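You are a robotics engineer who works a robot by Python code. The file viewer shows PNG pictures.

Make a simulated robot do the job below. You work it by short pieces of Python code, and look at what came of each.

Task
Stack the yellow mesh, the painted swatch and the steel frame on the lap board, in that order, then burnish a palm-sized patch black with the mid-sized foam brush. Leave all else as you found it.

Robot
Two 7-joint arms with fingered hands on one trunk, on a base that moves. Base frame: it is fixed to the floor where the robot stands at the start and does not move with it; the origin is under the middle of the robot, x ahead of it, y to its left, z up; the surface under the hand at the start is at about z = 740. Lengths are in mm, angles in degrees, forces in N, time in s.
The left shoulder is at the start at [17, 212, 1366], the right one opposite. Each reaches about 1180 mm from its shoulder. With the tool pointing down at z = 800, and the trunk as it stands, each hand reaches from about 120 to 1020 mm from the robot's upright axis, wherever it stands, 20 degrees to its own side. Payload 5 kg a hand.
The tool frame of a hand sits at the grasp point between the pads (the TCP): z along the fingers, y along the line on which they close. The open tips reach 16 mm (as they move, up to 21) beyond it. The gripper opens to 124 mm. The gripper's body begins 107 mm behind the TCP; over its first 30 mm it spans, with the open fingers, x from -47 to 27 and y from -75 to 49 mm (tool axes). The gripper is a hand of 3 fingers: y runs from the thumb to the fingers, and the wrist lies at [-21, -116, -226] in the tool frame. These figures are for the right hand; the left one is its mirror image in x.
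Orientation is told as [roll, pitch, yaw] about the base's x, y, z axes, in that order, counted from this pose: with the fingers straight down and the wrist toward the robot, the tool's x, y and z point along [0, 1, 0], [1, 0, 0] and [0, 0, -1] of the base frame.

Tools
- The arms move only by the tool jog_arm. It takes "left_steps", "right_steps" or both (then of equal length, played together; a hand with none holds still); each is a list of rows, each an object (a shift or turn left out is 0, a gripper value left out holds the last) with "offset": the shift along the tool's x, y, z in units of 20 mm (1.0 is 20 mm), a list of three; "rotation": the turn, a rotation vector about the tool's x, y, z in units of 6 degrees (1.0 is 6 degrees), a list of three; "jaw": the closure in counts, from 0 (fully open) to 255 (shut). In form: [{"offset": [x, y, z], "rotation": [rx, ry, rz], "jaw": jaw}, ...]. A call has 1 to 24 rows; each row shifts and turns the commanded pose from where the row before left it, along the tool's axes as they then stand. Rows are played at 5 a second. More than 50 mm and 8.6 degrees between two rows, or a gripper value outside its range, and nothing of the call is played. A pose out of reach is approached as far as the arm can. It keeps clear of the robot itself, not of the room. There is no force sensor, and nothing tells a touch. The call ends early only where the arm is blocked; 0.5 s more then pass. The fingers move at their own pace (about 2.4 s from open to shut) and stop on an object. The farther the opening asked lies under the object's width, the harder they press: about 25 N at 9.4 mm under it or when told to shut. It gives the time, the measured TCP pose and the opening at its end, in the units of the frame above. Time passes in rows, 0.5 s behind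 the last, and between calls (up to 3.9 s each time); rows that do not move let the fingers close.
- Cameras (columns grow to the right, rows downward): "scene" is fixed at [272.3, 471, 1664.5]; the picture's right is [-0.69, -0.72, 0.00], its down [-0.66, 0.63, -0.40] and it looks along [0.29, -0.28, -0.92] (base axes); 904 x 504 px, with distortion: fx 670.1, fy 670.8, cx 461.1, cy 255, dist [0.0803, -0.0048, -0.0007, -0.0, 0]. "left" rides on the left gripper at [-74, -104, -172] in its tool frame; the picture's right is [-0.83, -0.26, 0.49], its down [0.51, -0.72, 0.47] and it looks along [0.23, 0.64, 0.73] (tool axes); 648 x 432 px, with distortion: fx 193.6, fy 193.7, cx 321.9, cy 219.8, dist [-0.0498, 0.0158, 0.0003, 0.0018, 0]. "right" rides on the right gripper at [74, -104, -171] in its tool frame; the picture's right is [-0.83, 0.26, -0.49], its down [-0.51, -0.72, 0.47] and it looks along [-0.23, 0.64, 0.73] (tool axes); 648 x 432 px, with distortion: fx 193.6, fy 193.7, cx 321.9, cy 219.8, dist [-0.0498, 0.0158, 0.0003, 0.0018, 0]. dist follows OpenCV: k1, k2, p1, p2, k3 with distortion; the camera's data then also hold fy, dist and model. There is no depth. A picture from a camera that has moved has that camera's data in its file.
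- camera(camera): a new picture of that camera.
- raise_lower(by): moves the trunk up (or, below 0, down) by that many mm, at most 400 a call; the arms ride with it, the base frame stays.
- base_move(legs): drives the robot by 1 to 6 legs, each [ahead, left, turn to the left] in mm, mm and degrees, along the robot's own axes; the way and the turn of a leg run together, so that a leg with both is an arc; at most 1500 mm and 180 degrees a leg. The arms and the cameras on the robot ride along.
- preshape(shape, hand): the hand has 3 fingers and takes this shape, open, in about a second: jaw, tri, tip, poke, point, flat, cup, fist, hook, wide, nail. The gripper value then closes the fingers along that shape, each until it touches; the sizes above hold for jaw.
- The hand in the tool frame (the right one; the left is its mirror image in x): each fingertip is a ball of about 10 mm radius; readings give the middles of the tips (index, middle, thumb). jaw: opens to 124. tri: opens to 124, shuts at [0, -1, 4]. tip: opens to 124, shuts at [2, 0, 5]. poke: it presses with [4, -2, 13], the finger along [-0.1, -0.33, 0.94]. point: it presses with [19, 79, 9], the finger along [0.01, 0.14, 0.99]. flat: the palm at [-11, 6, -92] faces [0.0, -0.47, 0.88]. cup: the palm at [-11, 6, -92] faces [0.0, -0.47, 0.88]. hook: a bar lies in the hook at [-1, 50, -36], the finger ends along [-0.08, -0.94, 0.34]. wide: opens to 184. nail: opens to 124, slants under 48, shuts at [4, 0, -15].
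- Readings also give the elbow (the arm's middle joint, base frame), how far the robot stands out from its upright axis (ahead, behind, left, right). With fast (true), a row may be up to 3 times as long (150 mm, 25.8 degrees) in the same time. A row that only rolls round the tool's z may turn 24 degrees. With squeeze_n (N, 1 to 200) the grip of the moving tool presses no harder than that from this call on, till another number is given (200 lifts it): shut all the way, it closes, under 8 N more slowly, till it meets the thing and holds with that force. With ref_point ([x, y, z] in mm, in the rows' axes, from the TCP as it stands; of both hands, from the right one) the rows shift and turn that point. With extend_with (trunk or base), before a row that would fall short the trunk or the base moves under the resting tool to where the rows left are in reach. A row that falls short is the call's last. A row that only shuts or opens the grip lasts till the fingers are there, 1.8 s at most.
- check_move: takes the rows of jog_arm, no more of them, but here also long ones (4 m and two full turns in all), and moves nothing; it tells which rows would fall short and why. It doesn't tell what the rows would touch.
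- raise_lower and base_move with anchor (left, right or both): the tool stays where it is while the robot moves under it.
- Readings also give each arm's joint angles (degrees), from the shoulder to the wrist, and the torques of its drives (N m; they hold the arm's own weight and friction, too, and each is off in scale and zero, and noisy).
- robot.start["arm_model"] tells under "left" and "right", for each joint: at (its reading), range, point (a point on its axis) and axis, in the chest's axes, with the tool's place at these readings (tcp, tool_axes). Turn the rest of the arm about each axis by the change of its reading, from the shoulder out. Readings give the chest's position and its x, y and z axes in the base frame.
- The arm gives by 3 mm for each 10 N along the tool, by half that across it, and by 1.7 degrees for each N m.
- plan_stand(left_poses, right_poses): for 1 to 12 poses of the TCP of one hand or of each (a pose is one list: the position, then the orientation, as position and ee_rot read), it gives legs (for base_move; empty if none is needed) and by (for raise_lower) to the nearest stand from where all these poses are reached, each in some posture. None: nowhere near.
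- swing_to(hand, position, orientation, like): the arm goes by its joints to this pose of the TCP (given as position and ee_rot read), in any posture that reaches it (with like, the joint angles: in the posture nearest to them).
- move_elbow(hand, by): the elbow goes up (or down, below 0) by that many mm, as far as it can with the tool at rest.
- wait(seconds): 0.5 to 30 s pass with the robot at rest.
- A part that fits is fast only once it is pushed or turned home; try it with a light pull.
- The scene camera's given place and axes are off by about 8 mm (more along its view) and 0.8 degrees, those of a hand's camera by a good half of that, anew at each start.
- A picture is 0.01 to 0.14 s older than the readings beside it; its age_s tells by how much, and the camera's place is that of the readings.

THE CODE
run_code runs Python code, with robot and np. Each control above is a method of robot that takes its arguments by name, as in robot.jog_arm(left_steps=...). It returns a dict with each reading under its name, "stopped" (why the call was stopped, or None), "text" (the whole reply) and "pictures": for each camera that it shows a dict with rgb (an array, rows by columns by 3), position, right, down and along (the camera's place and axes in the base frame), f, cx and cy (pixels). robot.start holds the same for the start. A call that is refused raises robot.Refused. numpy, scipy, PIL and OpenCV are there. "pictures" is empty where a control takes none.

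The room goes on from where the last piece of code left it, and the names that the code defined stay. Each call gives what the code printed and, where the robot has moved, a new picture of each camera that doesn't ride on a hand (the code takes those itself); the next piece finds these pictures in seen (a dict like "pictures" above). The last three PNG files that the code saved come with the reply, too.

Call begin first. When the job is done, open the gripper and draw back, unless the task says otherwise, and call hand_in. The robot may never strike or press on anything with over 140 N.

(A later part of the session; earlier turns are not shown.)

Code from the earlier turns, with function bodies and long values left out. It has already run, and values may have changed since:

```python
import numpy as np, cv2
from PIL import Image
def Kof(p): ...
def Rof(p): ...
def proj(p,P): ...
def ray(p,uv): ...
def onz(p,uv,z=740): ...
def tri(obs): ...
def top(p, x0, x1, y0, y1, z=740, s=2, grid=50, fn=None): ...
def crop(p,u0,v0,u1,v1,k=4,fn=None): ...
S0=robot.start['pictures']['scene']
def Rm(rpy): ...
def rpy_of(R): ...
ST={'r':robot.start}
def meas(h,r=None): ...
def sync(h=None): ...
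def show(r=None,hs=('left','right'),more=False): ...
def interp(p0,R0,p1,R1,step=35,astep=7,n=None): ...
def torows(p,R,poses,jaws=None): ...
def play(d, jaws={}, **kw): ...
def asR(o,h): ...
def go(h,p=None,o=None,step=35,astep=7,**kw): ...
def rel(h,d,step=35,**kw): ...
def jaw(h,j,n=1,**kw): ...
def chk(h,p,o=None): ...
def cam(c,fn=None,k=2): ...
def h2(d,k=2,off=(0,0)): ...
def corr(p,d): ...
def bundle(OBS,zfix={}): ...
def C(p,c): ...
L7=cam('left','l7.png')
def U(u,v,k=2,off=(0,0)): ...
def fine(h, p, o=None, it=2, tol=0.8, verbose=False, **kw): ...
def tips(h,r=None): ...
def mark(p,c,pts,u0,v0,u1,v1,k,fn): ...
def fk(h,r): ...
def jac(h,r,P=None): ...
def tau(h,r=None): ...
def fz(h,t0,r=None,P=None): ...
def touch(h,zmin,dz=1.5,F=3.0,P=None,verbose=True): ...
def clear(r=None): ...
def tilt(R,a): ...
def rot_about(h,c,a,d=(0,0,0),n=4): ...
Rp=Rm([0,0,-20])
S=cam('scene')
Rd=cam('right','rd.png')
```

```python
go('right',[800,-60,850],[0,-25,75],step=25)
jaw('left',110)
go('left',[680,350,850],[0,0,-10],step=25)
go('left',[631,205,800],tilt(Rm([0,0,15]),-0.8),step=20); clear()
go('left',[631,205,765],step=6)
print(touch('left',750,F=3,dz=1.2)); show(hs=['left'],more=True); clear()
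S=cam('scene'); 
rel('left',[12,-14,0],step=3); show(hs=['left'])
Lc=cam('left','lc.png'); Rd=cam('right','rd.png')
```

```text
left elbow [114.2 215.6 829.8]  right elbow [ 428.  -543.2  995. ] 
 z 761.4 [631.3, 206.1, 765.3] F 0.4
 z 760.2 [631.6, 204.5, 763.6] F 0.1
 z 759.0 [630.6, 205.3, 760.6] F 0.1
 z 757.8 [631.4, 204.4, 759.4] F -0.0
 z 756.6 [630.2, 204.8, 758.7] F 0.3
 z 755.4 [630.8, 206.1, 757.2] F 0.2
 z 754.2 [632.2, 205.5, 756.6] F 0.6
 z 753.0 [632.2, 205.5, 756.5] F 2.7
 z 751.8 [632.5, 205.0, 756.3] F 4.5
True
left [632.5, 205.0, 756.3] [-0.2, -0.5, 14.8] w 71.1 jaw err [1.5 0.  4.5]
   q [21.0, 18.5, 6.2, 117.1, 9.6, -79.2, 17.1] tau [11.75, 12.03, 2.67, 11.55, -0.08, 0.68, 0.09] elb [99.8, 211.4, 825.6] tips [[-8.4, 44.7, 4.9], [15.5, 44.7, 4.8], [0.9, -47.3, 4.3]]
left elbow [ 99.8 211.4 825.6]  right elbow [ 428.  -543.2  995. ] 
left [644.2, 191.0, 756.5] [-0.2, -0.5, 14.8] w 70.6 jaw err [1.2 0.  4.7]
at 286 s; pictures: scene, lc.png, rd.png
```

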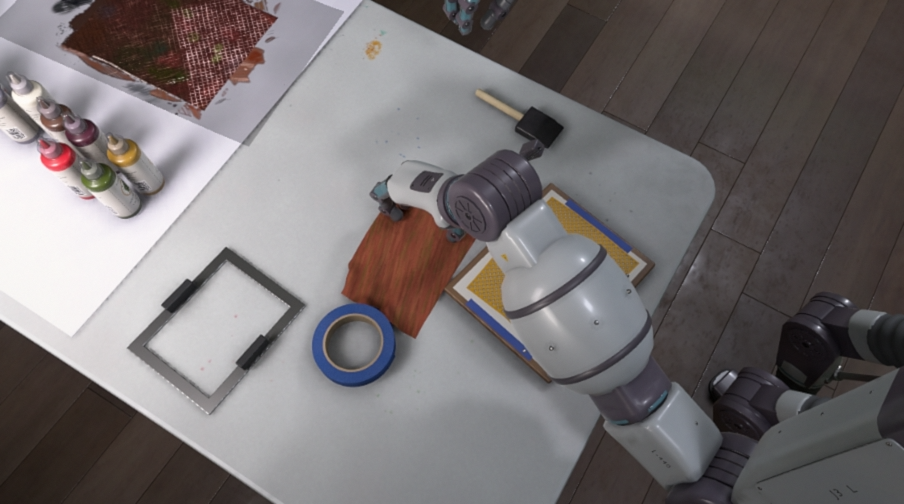

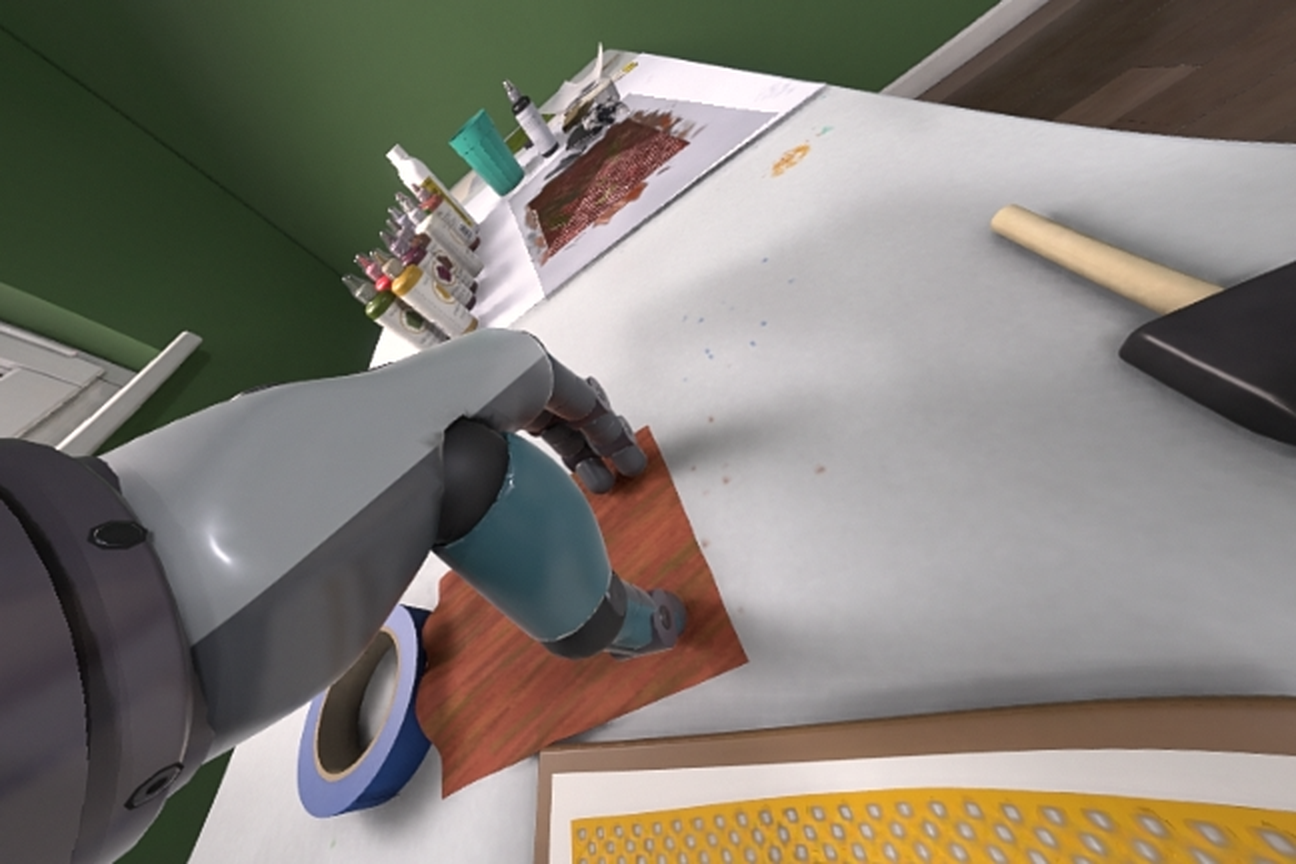

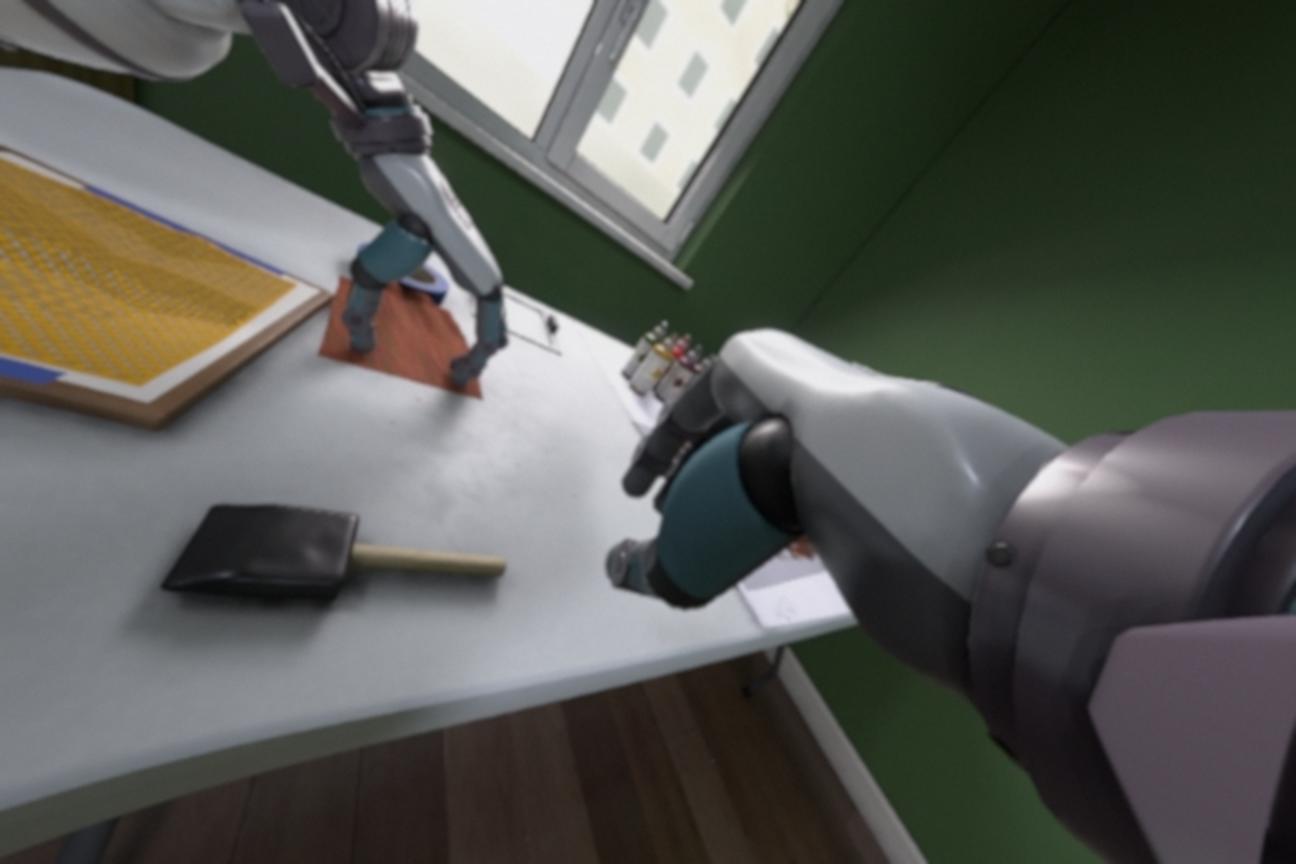

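```python
rel('left',[0,0,70],step=10)
go('left',[560,400,830],[0,-25,10],step=25); clear()
Le=cam('left','le.png')
go('left',[520,480,930],[0,0,0],step=25); clear()
S1=cam('scene')
def blue_fit(p,c,zs,box):
    im=p['rgb'].astype(int); m=((im[...,2]-im[...,0])>45)&((im[...,2]-im[...,1])>25)
    mm=np.zeros_like(m); mm[box[1]:box[3],box[0]:box[2]]=True
    return m&mm
a=top(C(S0,'scene'),490,700,280,480,z=767,s=4,grid=20); b=top(C(S1,'scene'),490,700,280,480,z=767,s=4,grid=20)
Image.fromarray(np.hstack([a,b])).save('c1.png')
top(C(L7,'left'),490,700,280,480,z=767,s=4,grid=20,fn='c2.png');
```

```text
left elbow [-60.9 288.7 884.1]  right elbow [ 428.  -543.2  995. ] 
left elbow [ -14.3  445.3 1021.4]  right elbow [ 428.  -543.2  995. ]
at 292 s; pictures: scene, le.png, c1.png, c2.png
```

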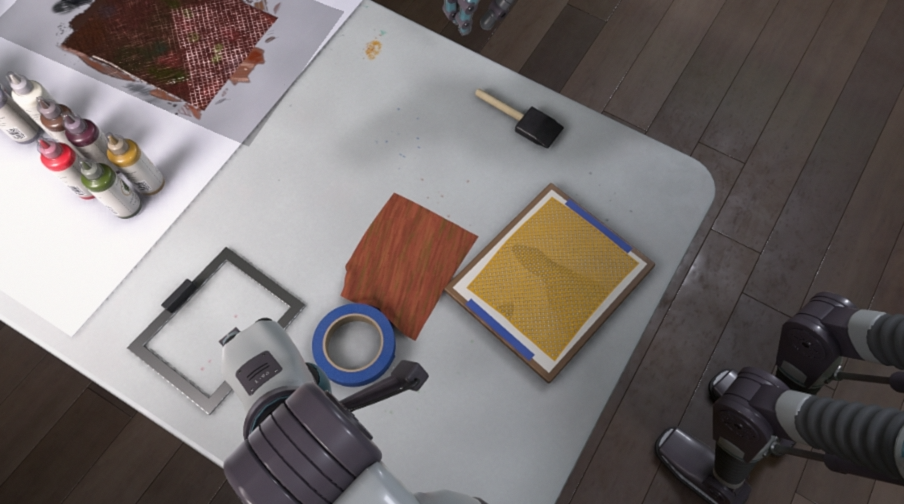

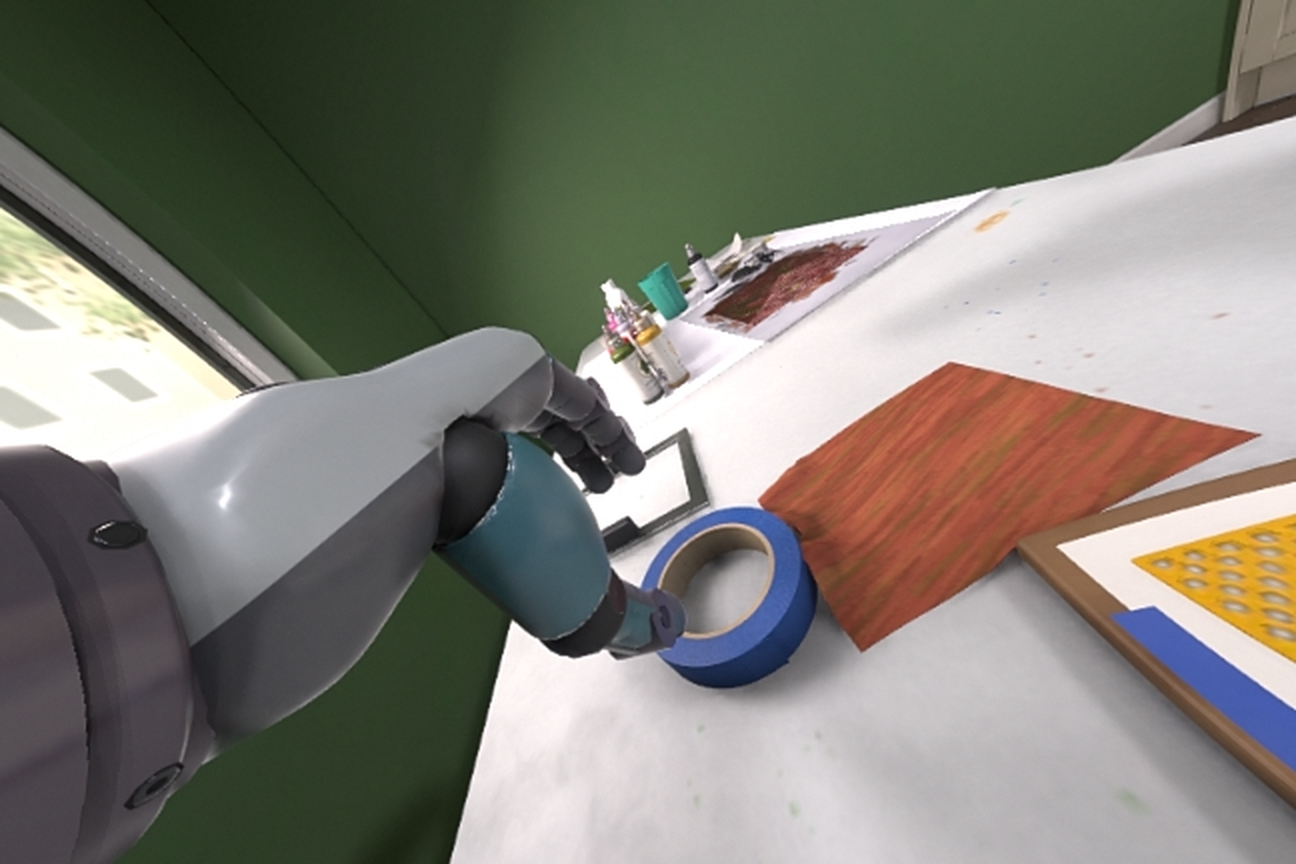

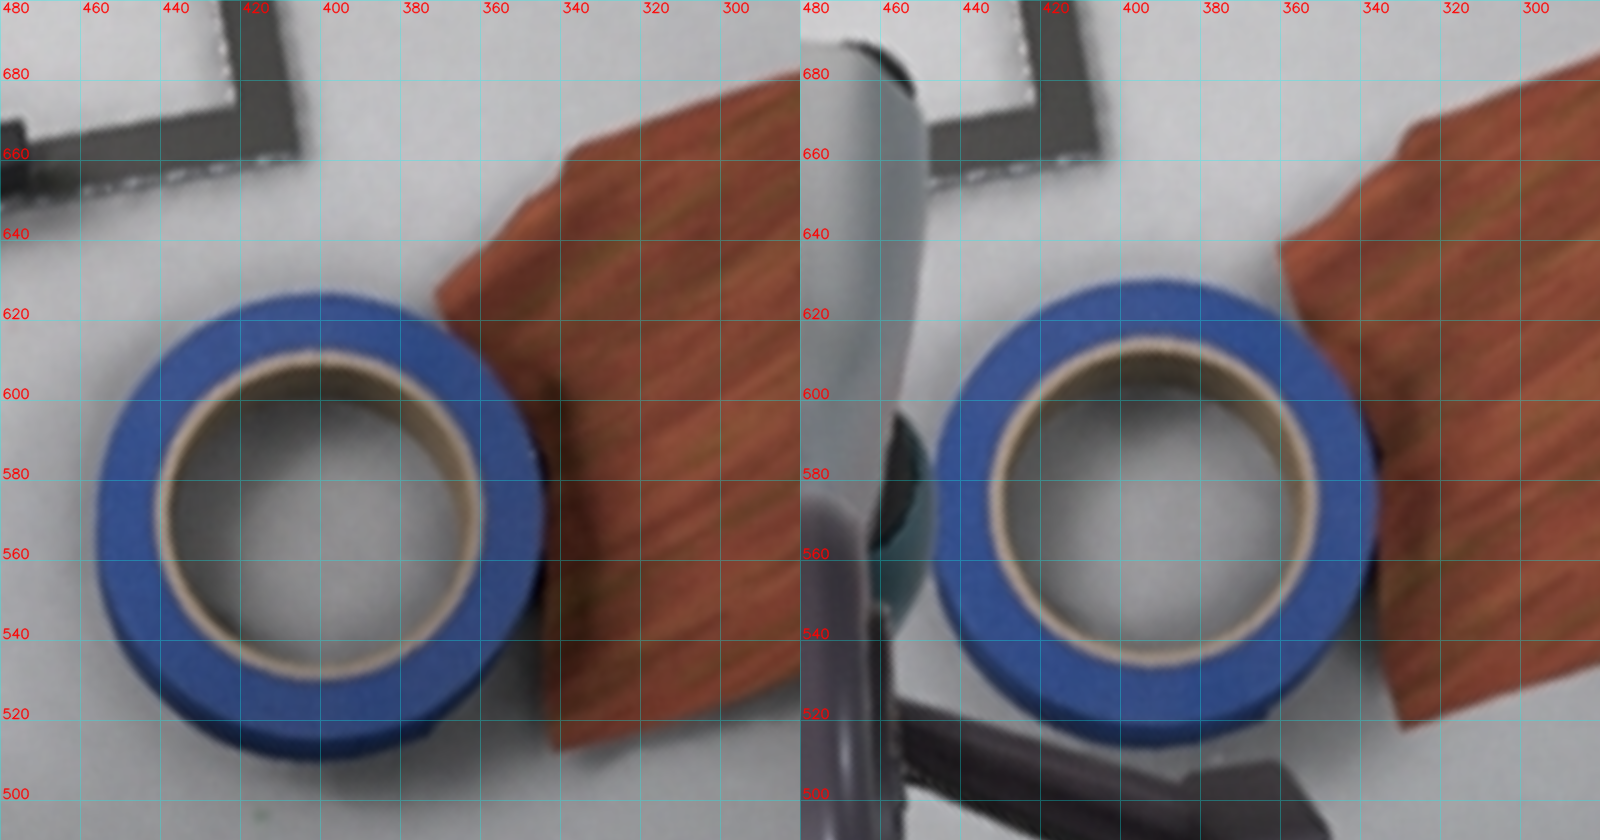

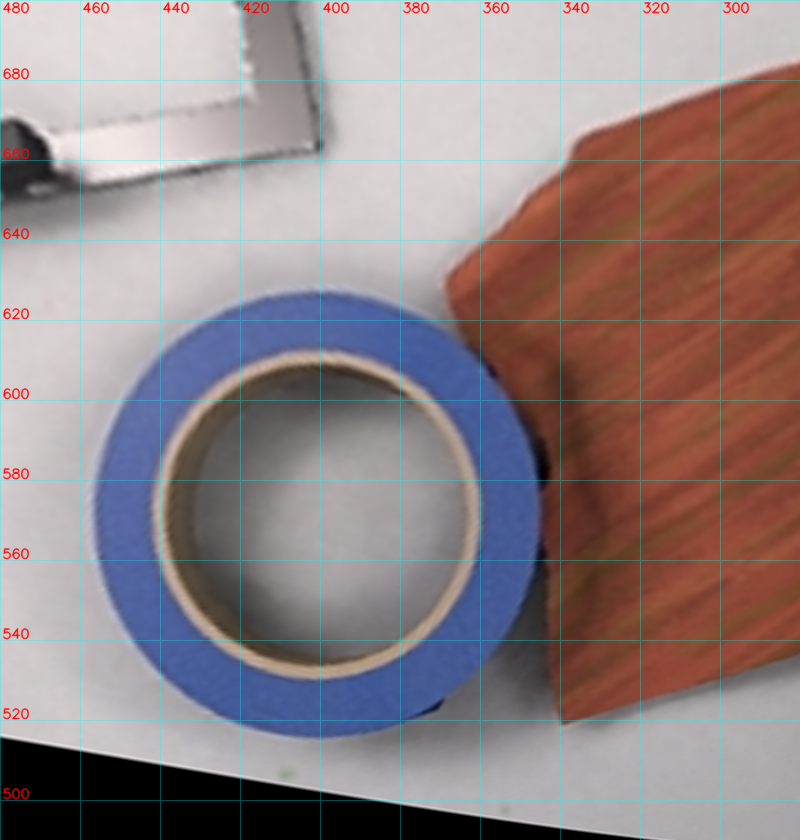

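```python
r=robot.move_elbow(hand='left',by=-70); ST['r']=r; clear()
jaw('left',178,squeeze_n=12)
fine('left',[528.5,389,800],[0,0,0],step=20,verbose=True); clear()
go('left',[528.5,389,780],step=6)
Le=cam('left'); crop(Le,220,180,520,432,4,'c1.png'); show(hs=['left'],more=True)
```

```text
left elbow [ 26.5 402.3 947.5]  right elbow [ 428.  -543.2  995. ] 
  fine [ 1.8 -0.1  2.7] 0.2
  fine [-1.8  0.6  0.4] 0.14
left elbow [ -1.9 325.5 893.8]  right elbow [ 426.3 -544.2  996. ] 
left [528.2, 386.6, 778.3] [-0.3, -0.3, 0.1] w 37.5 jaw err [-0.3 -2.4 -1.7]
   q [6.2, 31.5, 28.9, 114.8, 43.9, -72.1, -9.1] tau [4.3, 23.05, 8.14, 11.31, 0.21, 1.14, 0.06] elb [-5.6, 320.0, 890.2] tips [[-8.0, 27.4, 5.1], [15.8, 27.8, 5.5], [-0.1, -28.3, 3.9]]
at 299 s; pictures: scene, c1.png
```

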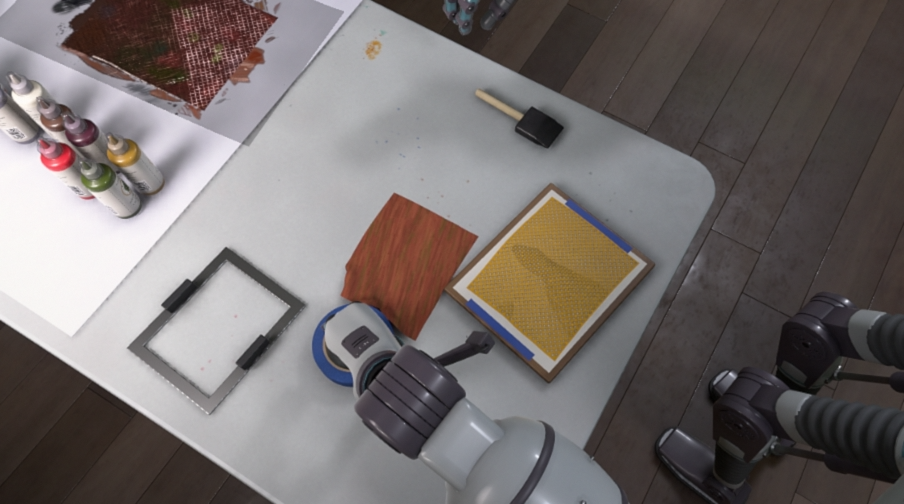

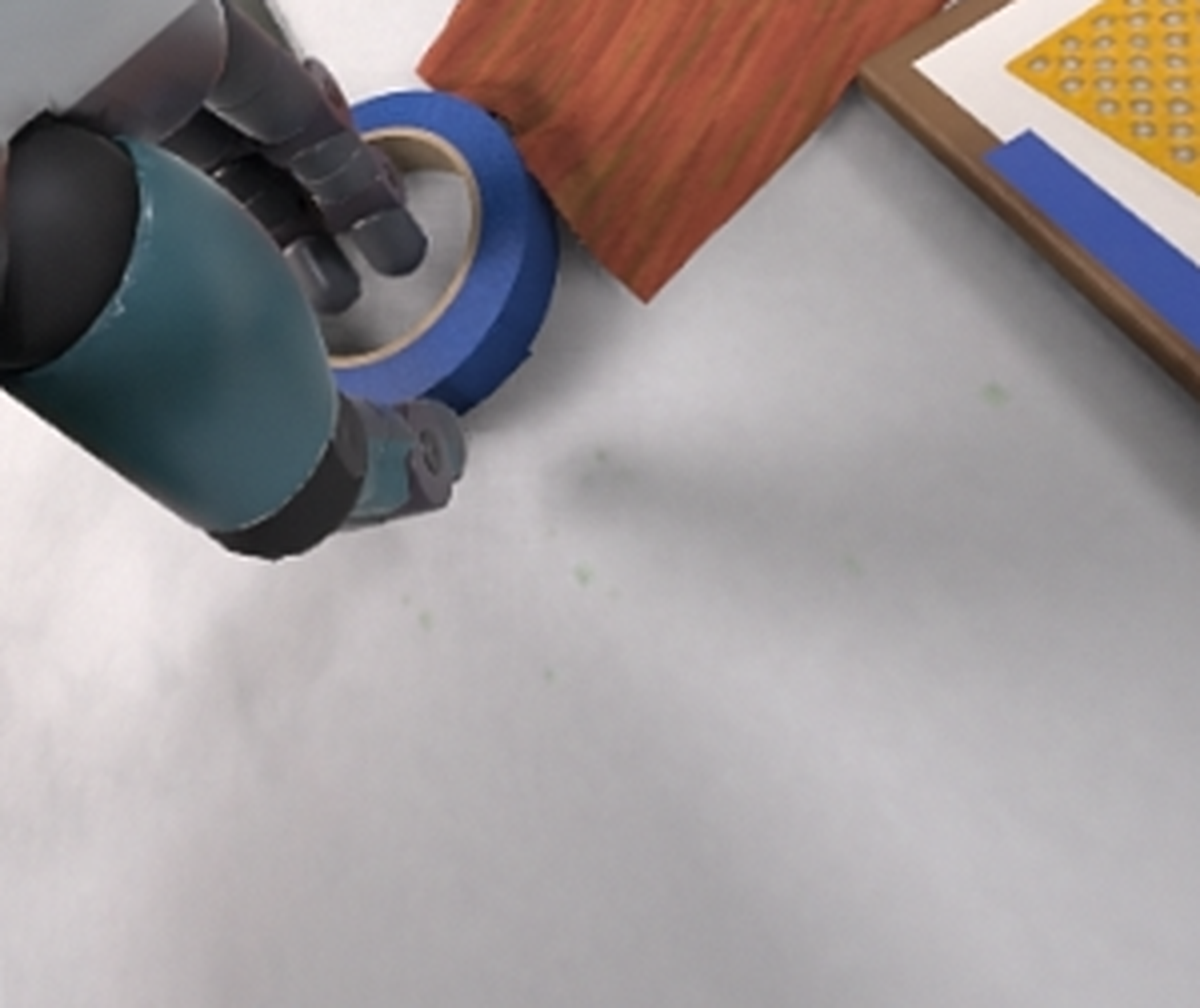

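```python
go('left',[529,390.5,764],step=4); show(hs=['left'])
jaw('left',255,squeeze_n=12); jaw('left',255,n=2); show(hs=['left'],more=True)
jaw('right',110)
go('right',[720,60,870],[0,-5,40],step=25); clear()
print(chk('right',[643,197,757],[0,0,15]))
fine('right',[643,197,800],tilt(Rm([0,0,15]),-0.8),step=20); clear(); show(hs=['right'],more=True)
Le=cam('left','le.png'); Re=cam('right','re.png')
```

```text
left [530.3, 387.3, 764.6] [-0.3, -0.3, 0.1] w 37.5 jaw err [ 1.3 -3.2  0.6]
left [530.3, 387.3, 764.7] [-0.3, -0.4, 0.1] w 14.7 jaw err [ 1.3 -3.2  0.7]
   q [6.1, 31.0, 28.2, 113.5, 43.5, -70.5, -9.9] tau [4.3, 23.11, 8.24, 11.54, 0.36, 0.9, 0.14] elb [-8.3, 313.2, 884.8] tips [[-8.2, 15.8, 3.6], [15.2, 15.2, 4.7], [-0.8, -19.6, 4.5]]
left elbow [ -8.3 313.2 884.8]  right elbow [ 459.1 -447.8  993.2] 
every row is in reach
right fingertips at the last pose, as now bent (base frame): [[685.0, 215.0, 754.0], [691.0, 192.0, 754.0], [600.0, 183.0, 755.0]]
left elbow [ -6.8 316.2 884.5]  right elbow [ 465.5 -291.1 1000.9] 
right [641.4, 196.8, 799.5] [-0.1, -0.6, 14.8] w 68.4 jaw err [-1.6 -0.2 -0.5]
   q [77.4, -5.2, -82.6, 84.3, 17.5, -82.6, 70.5] tau [43.38, -20.42, 12.64, 8.12, -1.46, 0.17, -0.26] elb [465.5, -291.1, 1000.9] tips [[9.8, 44.5, 5.0], [-15.1, 44.8, 5.1], [-0.6, -45.4, 3.5]]
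at 310 s; pictures: scene, le.png, re.png
```

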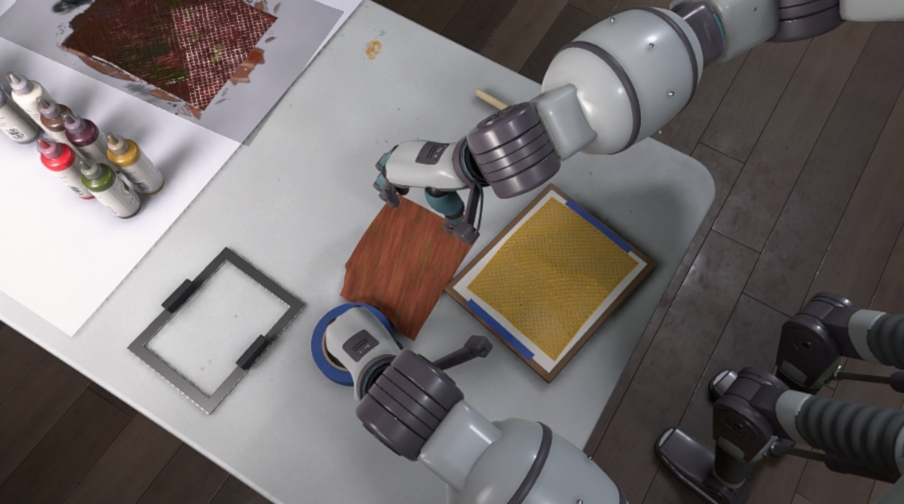

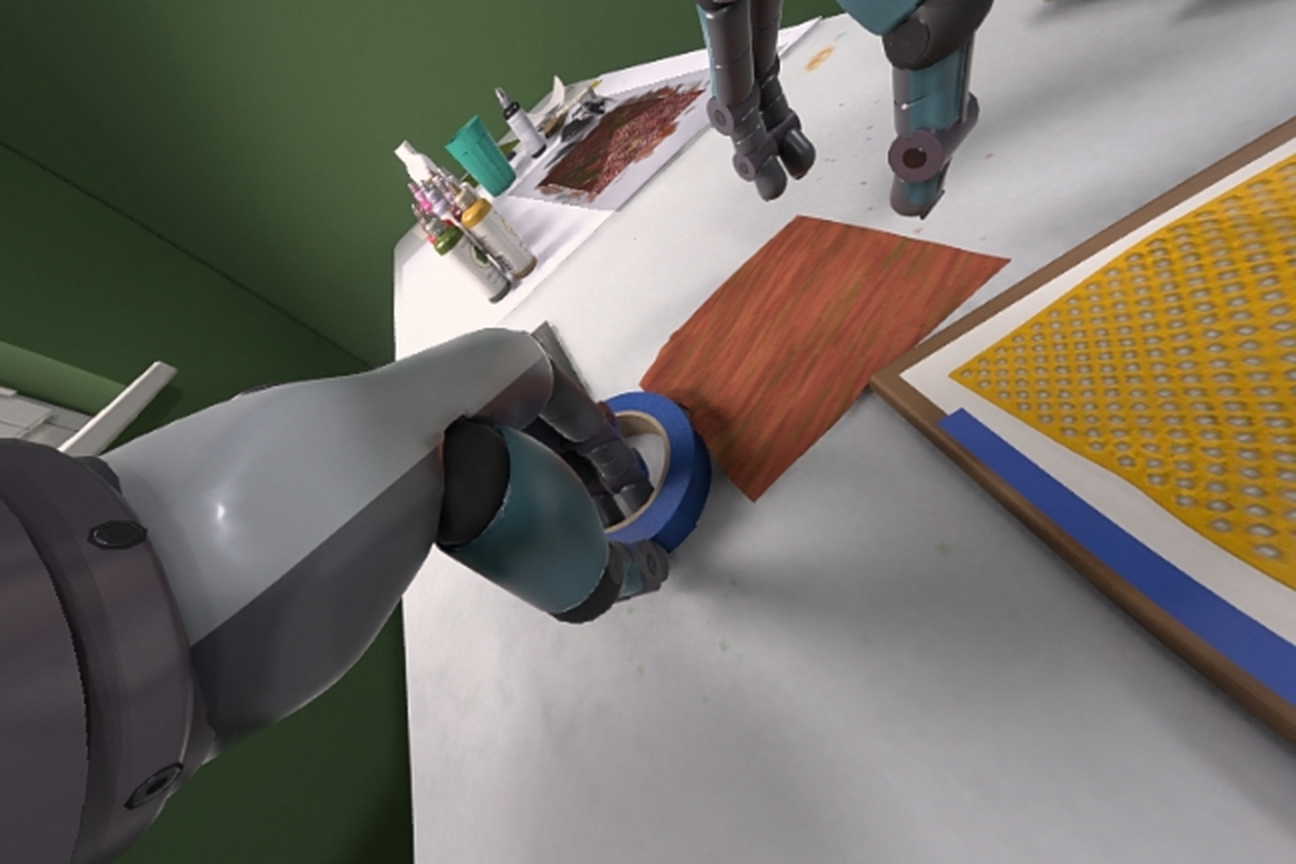

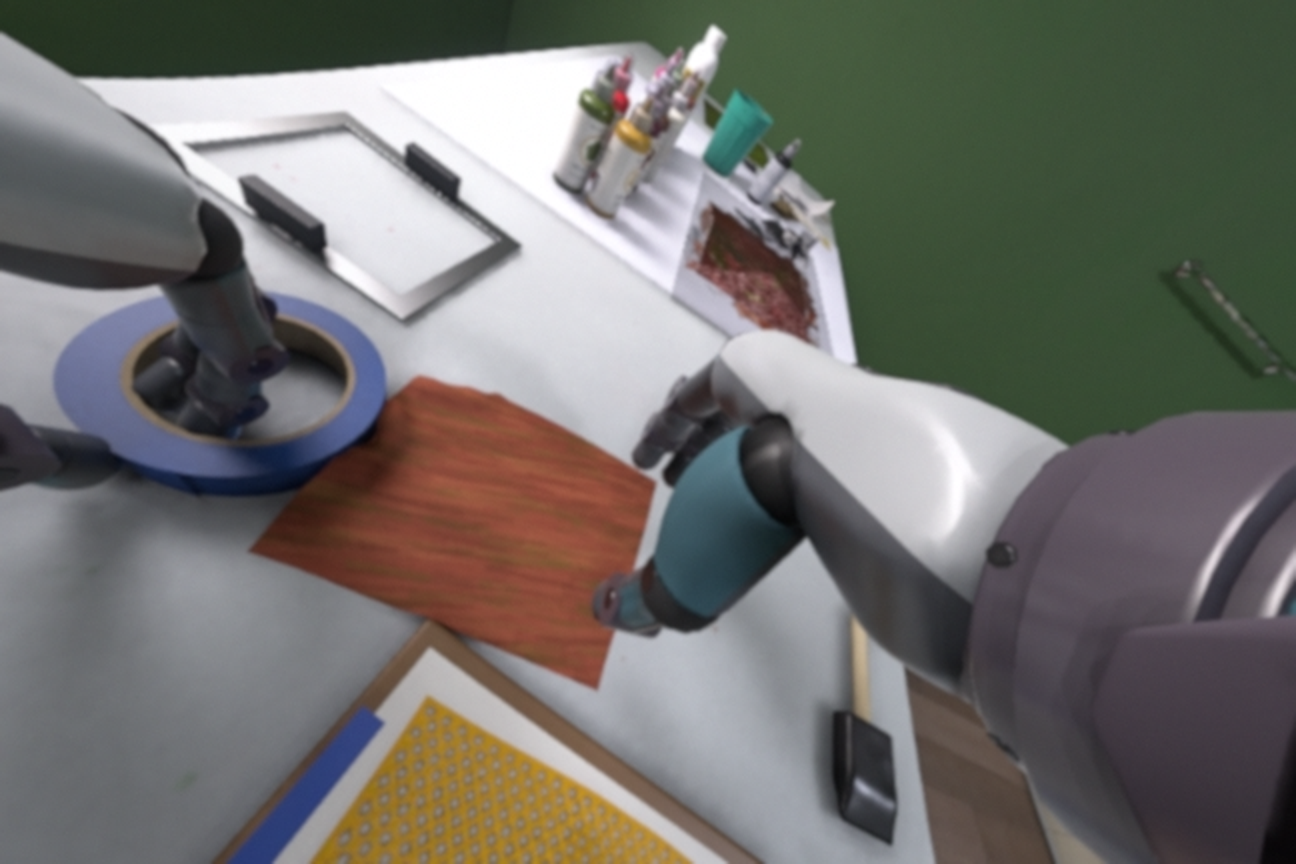

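```python
go('right',[643,197,766],step=6)
print(touch('right',750,F=3,dz=1.2)); show(hs=['right'])
rel('left',[0,0,4],step=2)
rel('right',[12,-14,0],step=3); show(more=True)
Le=cam('left'); crop(Le,280,80,560,300,4,'c1.png'); Re=cam('right'); crop(Re,20,120,350,360,4,'c2.png');
```

```text
z 762.4 [642.3, 197.8, 762.9] F 1.4
 z 761.2 [641.8, 197.0, 759.7] F 0.6
 z 760.0 [642.6, 197.7, 759.0] F 0.1
 z 758.8 [642.6, 197.9, 759.0] F 1.0
 z 757.6 [642.0, 198.0, 758.4] F 0.6
 z 756.4 [642.1, 197.0, 756.0] F 1.5
 z 755.2 [641.9, 197.6, 756.1] F 4.0
True
right [641.9, 197.6, 756.1] [0.2, -0.8, 15.4] w 69.5 jaw err [-1.1  0.6  0.9]
left [530.4, 388.5, 767.7] [-0.5, -0.1, 0.0] w 15.5 jaw err [ 1.4 -2.  -0.3]
   q [6.1, 31.2, 28.4, 113.4, 43.8, -70.8, -9.8] tau [4.95, 24.21, 9.2, 11.53, -0.01, 1.28, 0.0] elb [-7.3, 317.1, 887.9] tips [[-8.5, 14.4, 4.1], [15.1, 14.1, 4.5], [-0.3, -20.2, 2.9]]
right [654.0, 184.5, 757.1] [0.2, -0.6, 15.2] w 70.7 jaw err [-1.   1.5  1.9]
   q [78.1, -3.8, -86.8, 81.1, 18.5, -76.6, 73.1] tau [42.67, -15.55, 11.36, 7.27, -1.22, -0.41, -0.54] elb [469.4, -303.0, 1003.9] tips [[9.8, 44.5, 5.0], [-15.1, 44.8, 5.1], [0.7, -45.8, 4.5]]
at 319 s; pictures: scene, c1.png, c2.png
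```

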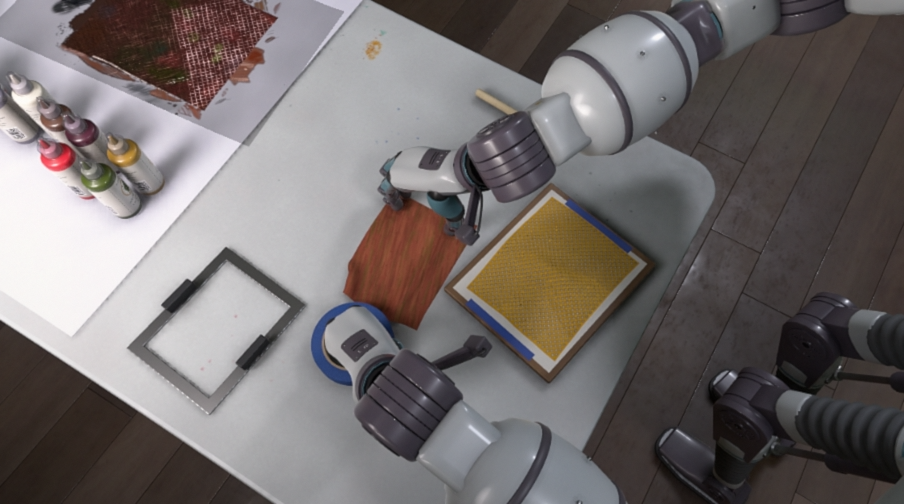

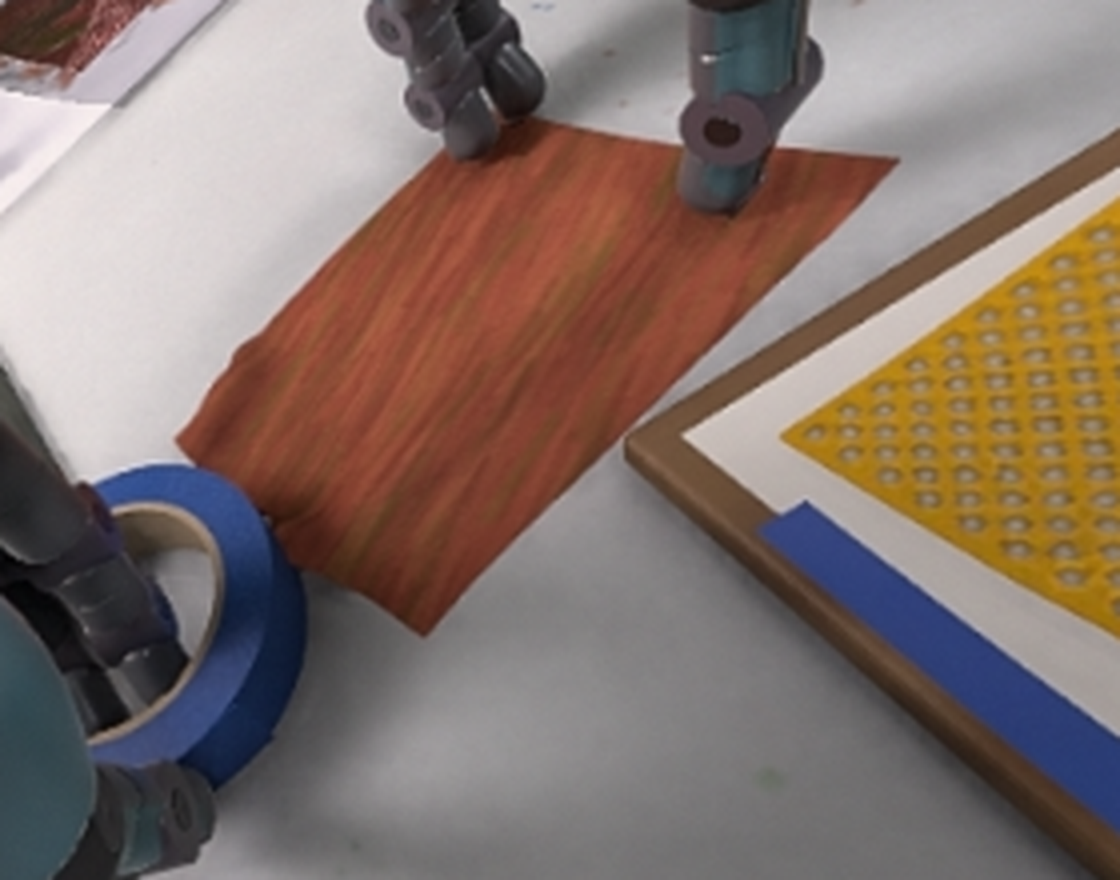

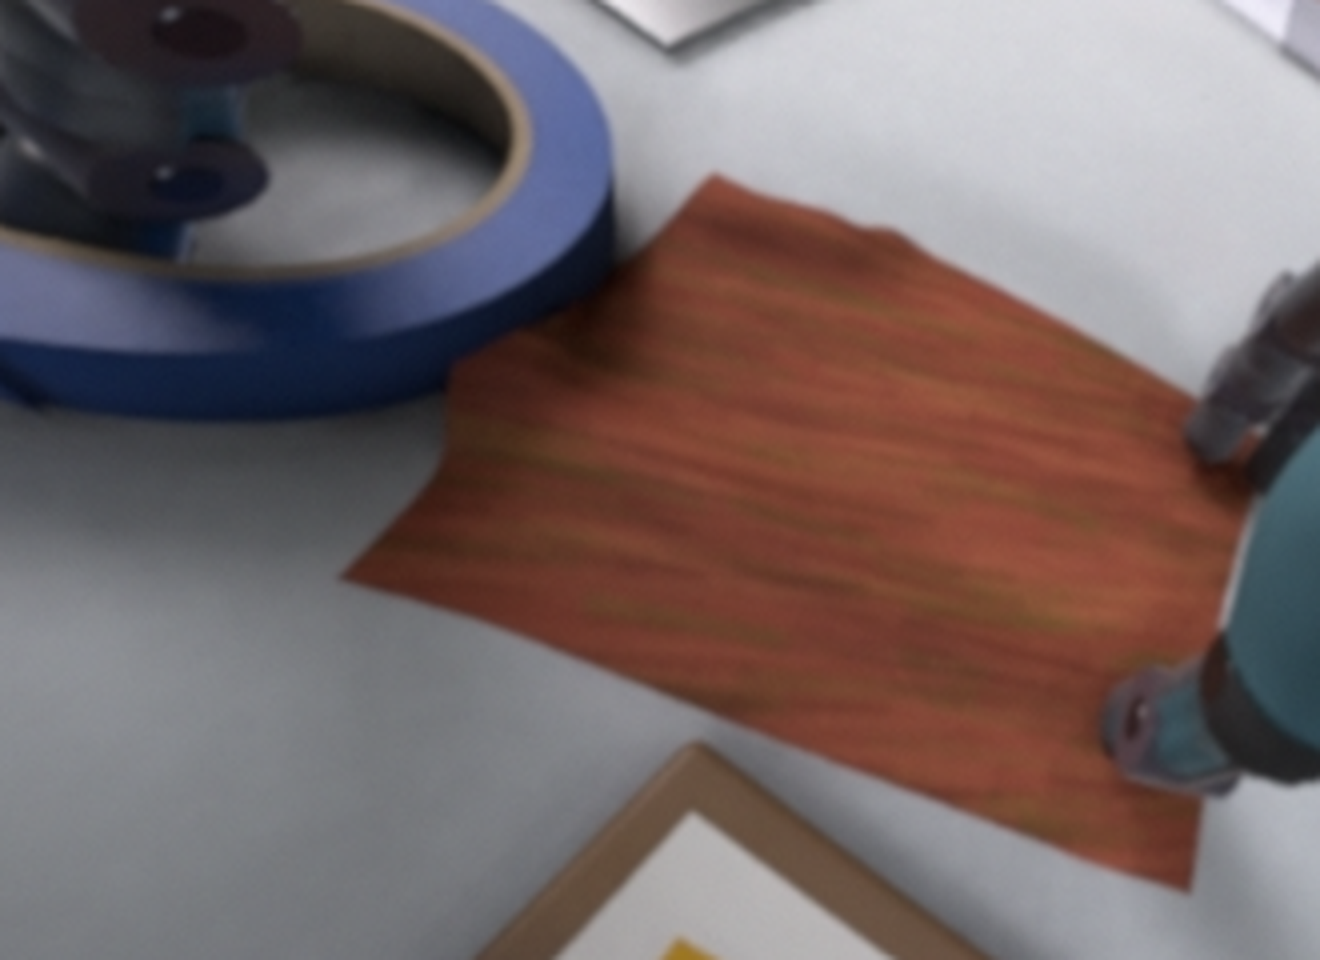

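```python
rel('right',[5,-8,0],step=2); show(more=True)
Le=cam('left'); crop(Le,280,80,560,300,4,'c1.png'); Re=cam('right'); crop(Re,60,140,260,300,6,'c2.png');
```

```text
left [530.4, 389.1, 767.7] [-0.3, -0.2, 0.0] w 14.8 jaw err [ 1.4 -1.4 -0.3]
   q [6.1, 31.2, 28.4, 113.4, 43.8, -70.8, -9.8] tau [5.1, 22.97, 8.73, 11.95, 0.21, 1.14, 0.11] elb [-7.3, 317.1, 887.9] tips [[-9.3, 16.2, 4.5], [15.1, 14.1, 4.5], [-0.3, -19.5, 3.6]]
right [659.2, 177.8, 755.3] [0.1, -0.7, 15.2] w 70.3 jaw err [-0.8  2.8  0.1]
   q [78.1, -2.8, -86.5, 81.6, 18.6, -76.3, 72.6] tau [42.57, -15.49, 12.3, 7.79, -1.33, 0.09, -0.37] elb [468.5, -311.5, 1006.2] tips [[9.8, 44.5, 5.0], [-16.6, 44.7, 5.0], [-2.0, -47.1, 2.6]]
at 320 s; pictures: scene, c1.png, c2.png
```

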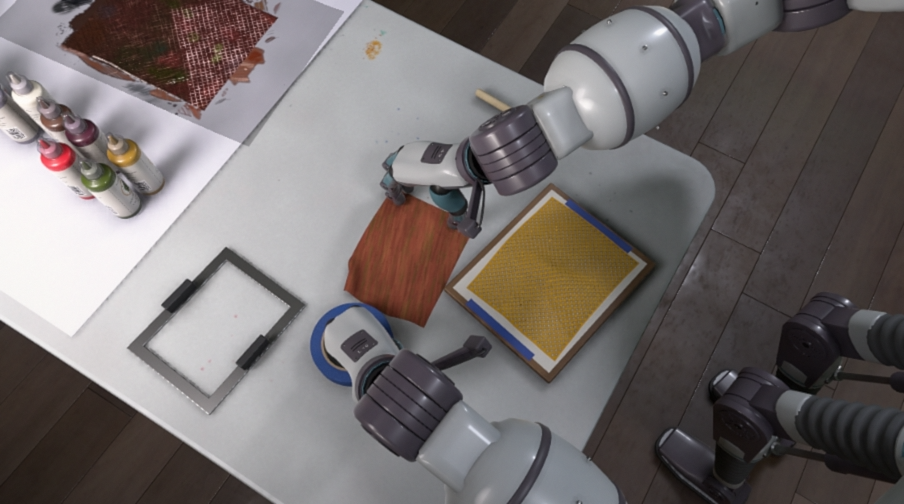

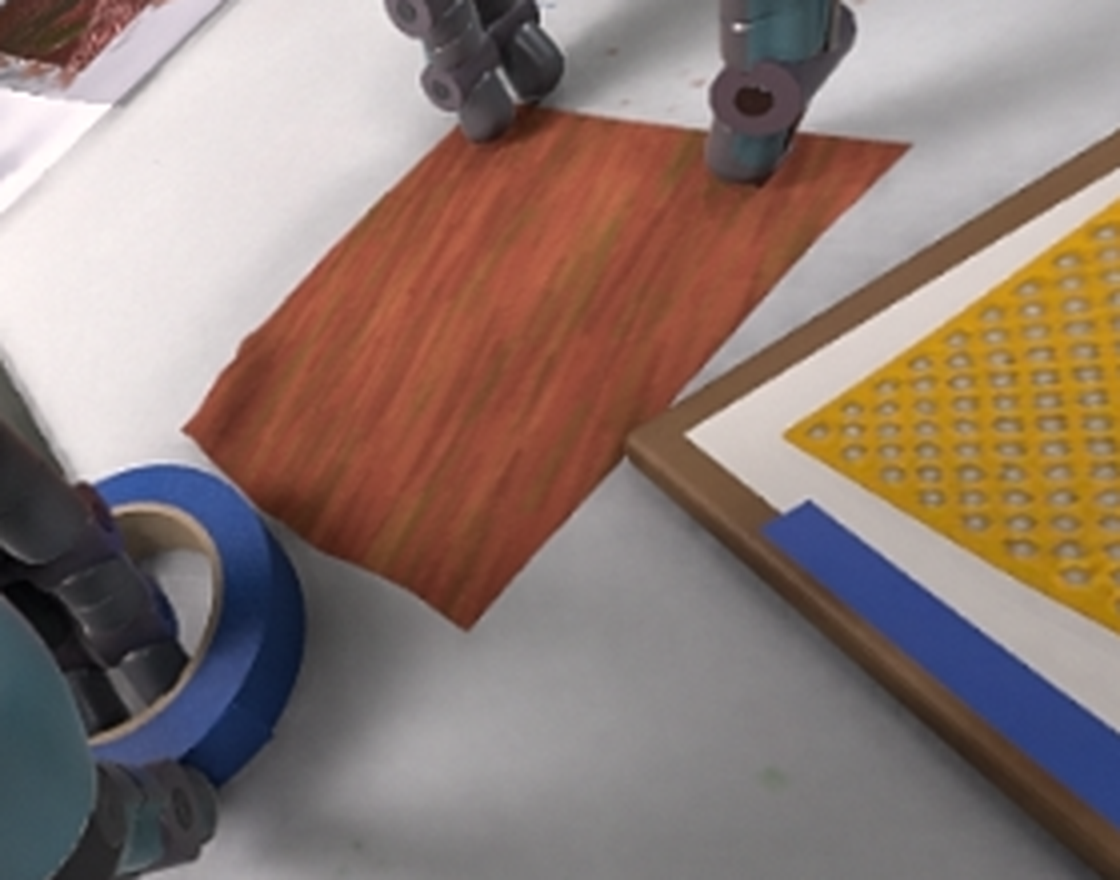

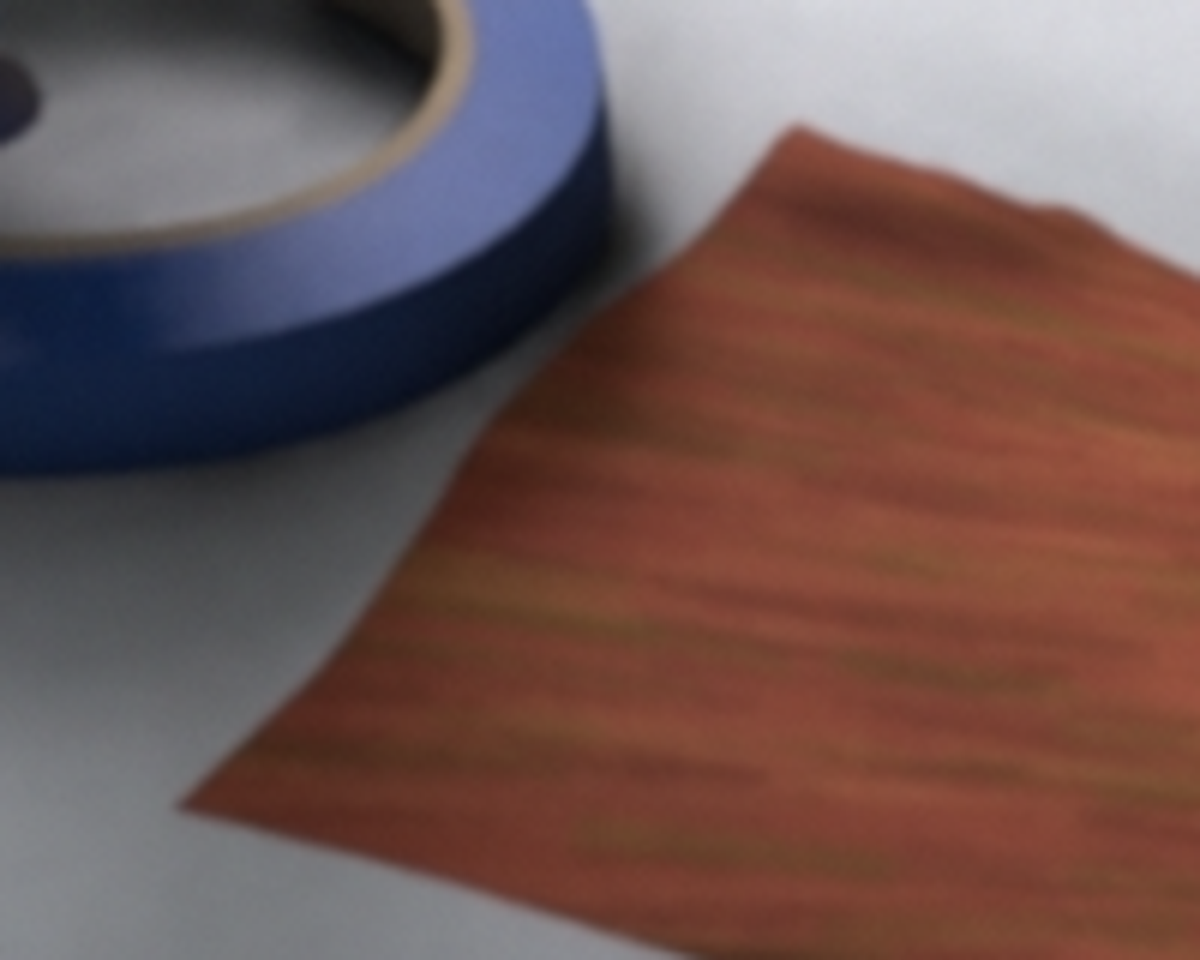

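```python
rel('right',[45,-10,0],step=4); show(hs=['right'])
rel('right',[0,0,60],step=10)
rel('left',[-3.5,9,0],step=2); rel('left',[0,0,-4],step=2)
jaw('left',178); rel('left',[0,0,60],step=8); show(); clear()
go('right',[780,-40,880],[0,-20,70],step=25)
go('left',[700,420,830],[0,-10,-15],step=25); clear()
Le=cam('left','le.png'); Re=cam('right','re.png')
go('left',[540,470,920],[0,0,0],step=25); clear()
S1=cam('scene'); top(C(S1,'scene'),490,820,80,480,z=743,s=3,grid=20,fn='c1.png');
```

```text
right [704.6, 166.4, 757.3] [0.1, -0.7, 15.4] w 69.1 jaw err [-0.4  1.4  2.1]
left [524.4, 400.1, 824.4] [-0.3, -0.2, 0.1] w 35.0 jaw err [-1.1  0.6  0.4]
right [704.3, 164.3, 815.6] [0.1, -0.8, 15.4] w 69.7 jaw err [-0.7 -0.7  0.4]
left elbow [ -2.2 334.3 905.8]  right elbow [ 503.6 -319.6 1055.7] 
left elbow [144.2 367.3 919.8]  right elbow [ 496.9 -577.7 1154.5] 
left elbow [ 31.5 395.6 944.6]  right elbow [ 494.2 -577.  1157.4]
at 338 s; pictures: scene, le.png, re.png, c1.png
```

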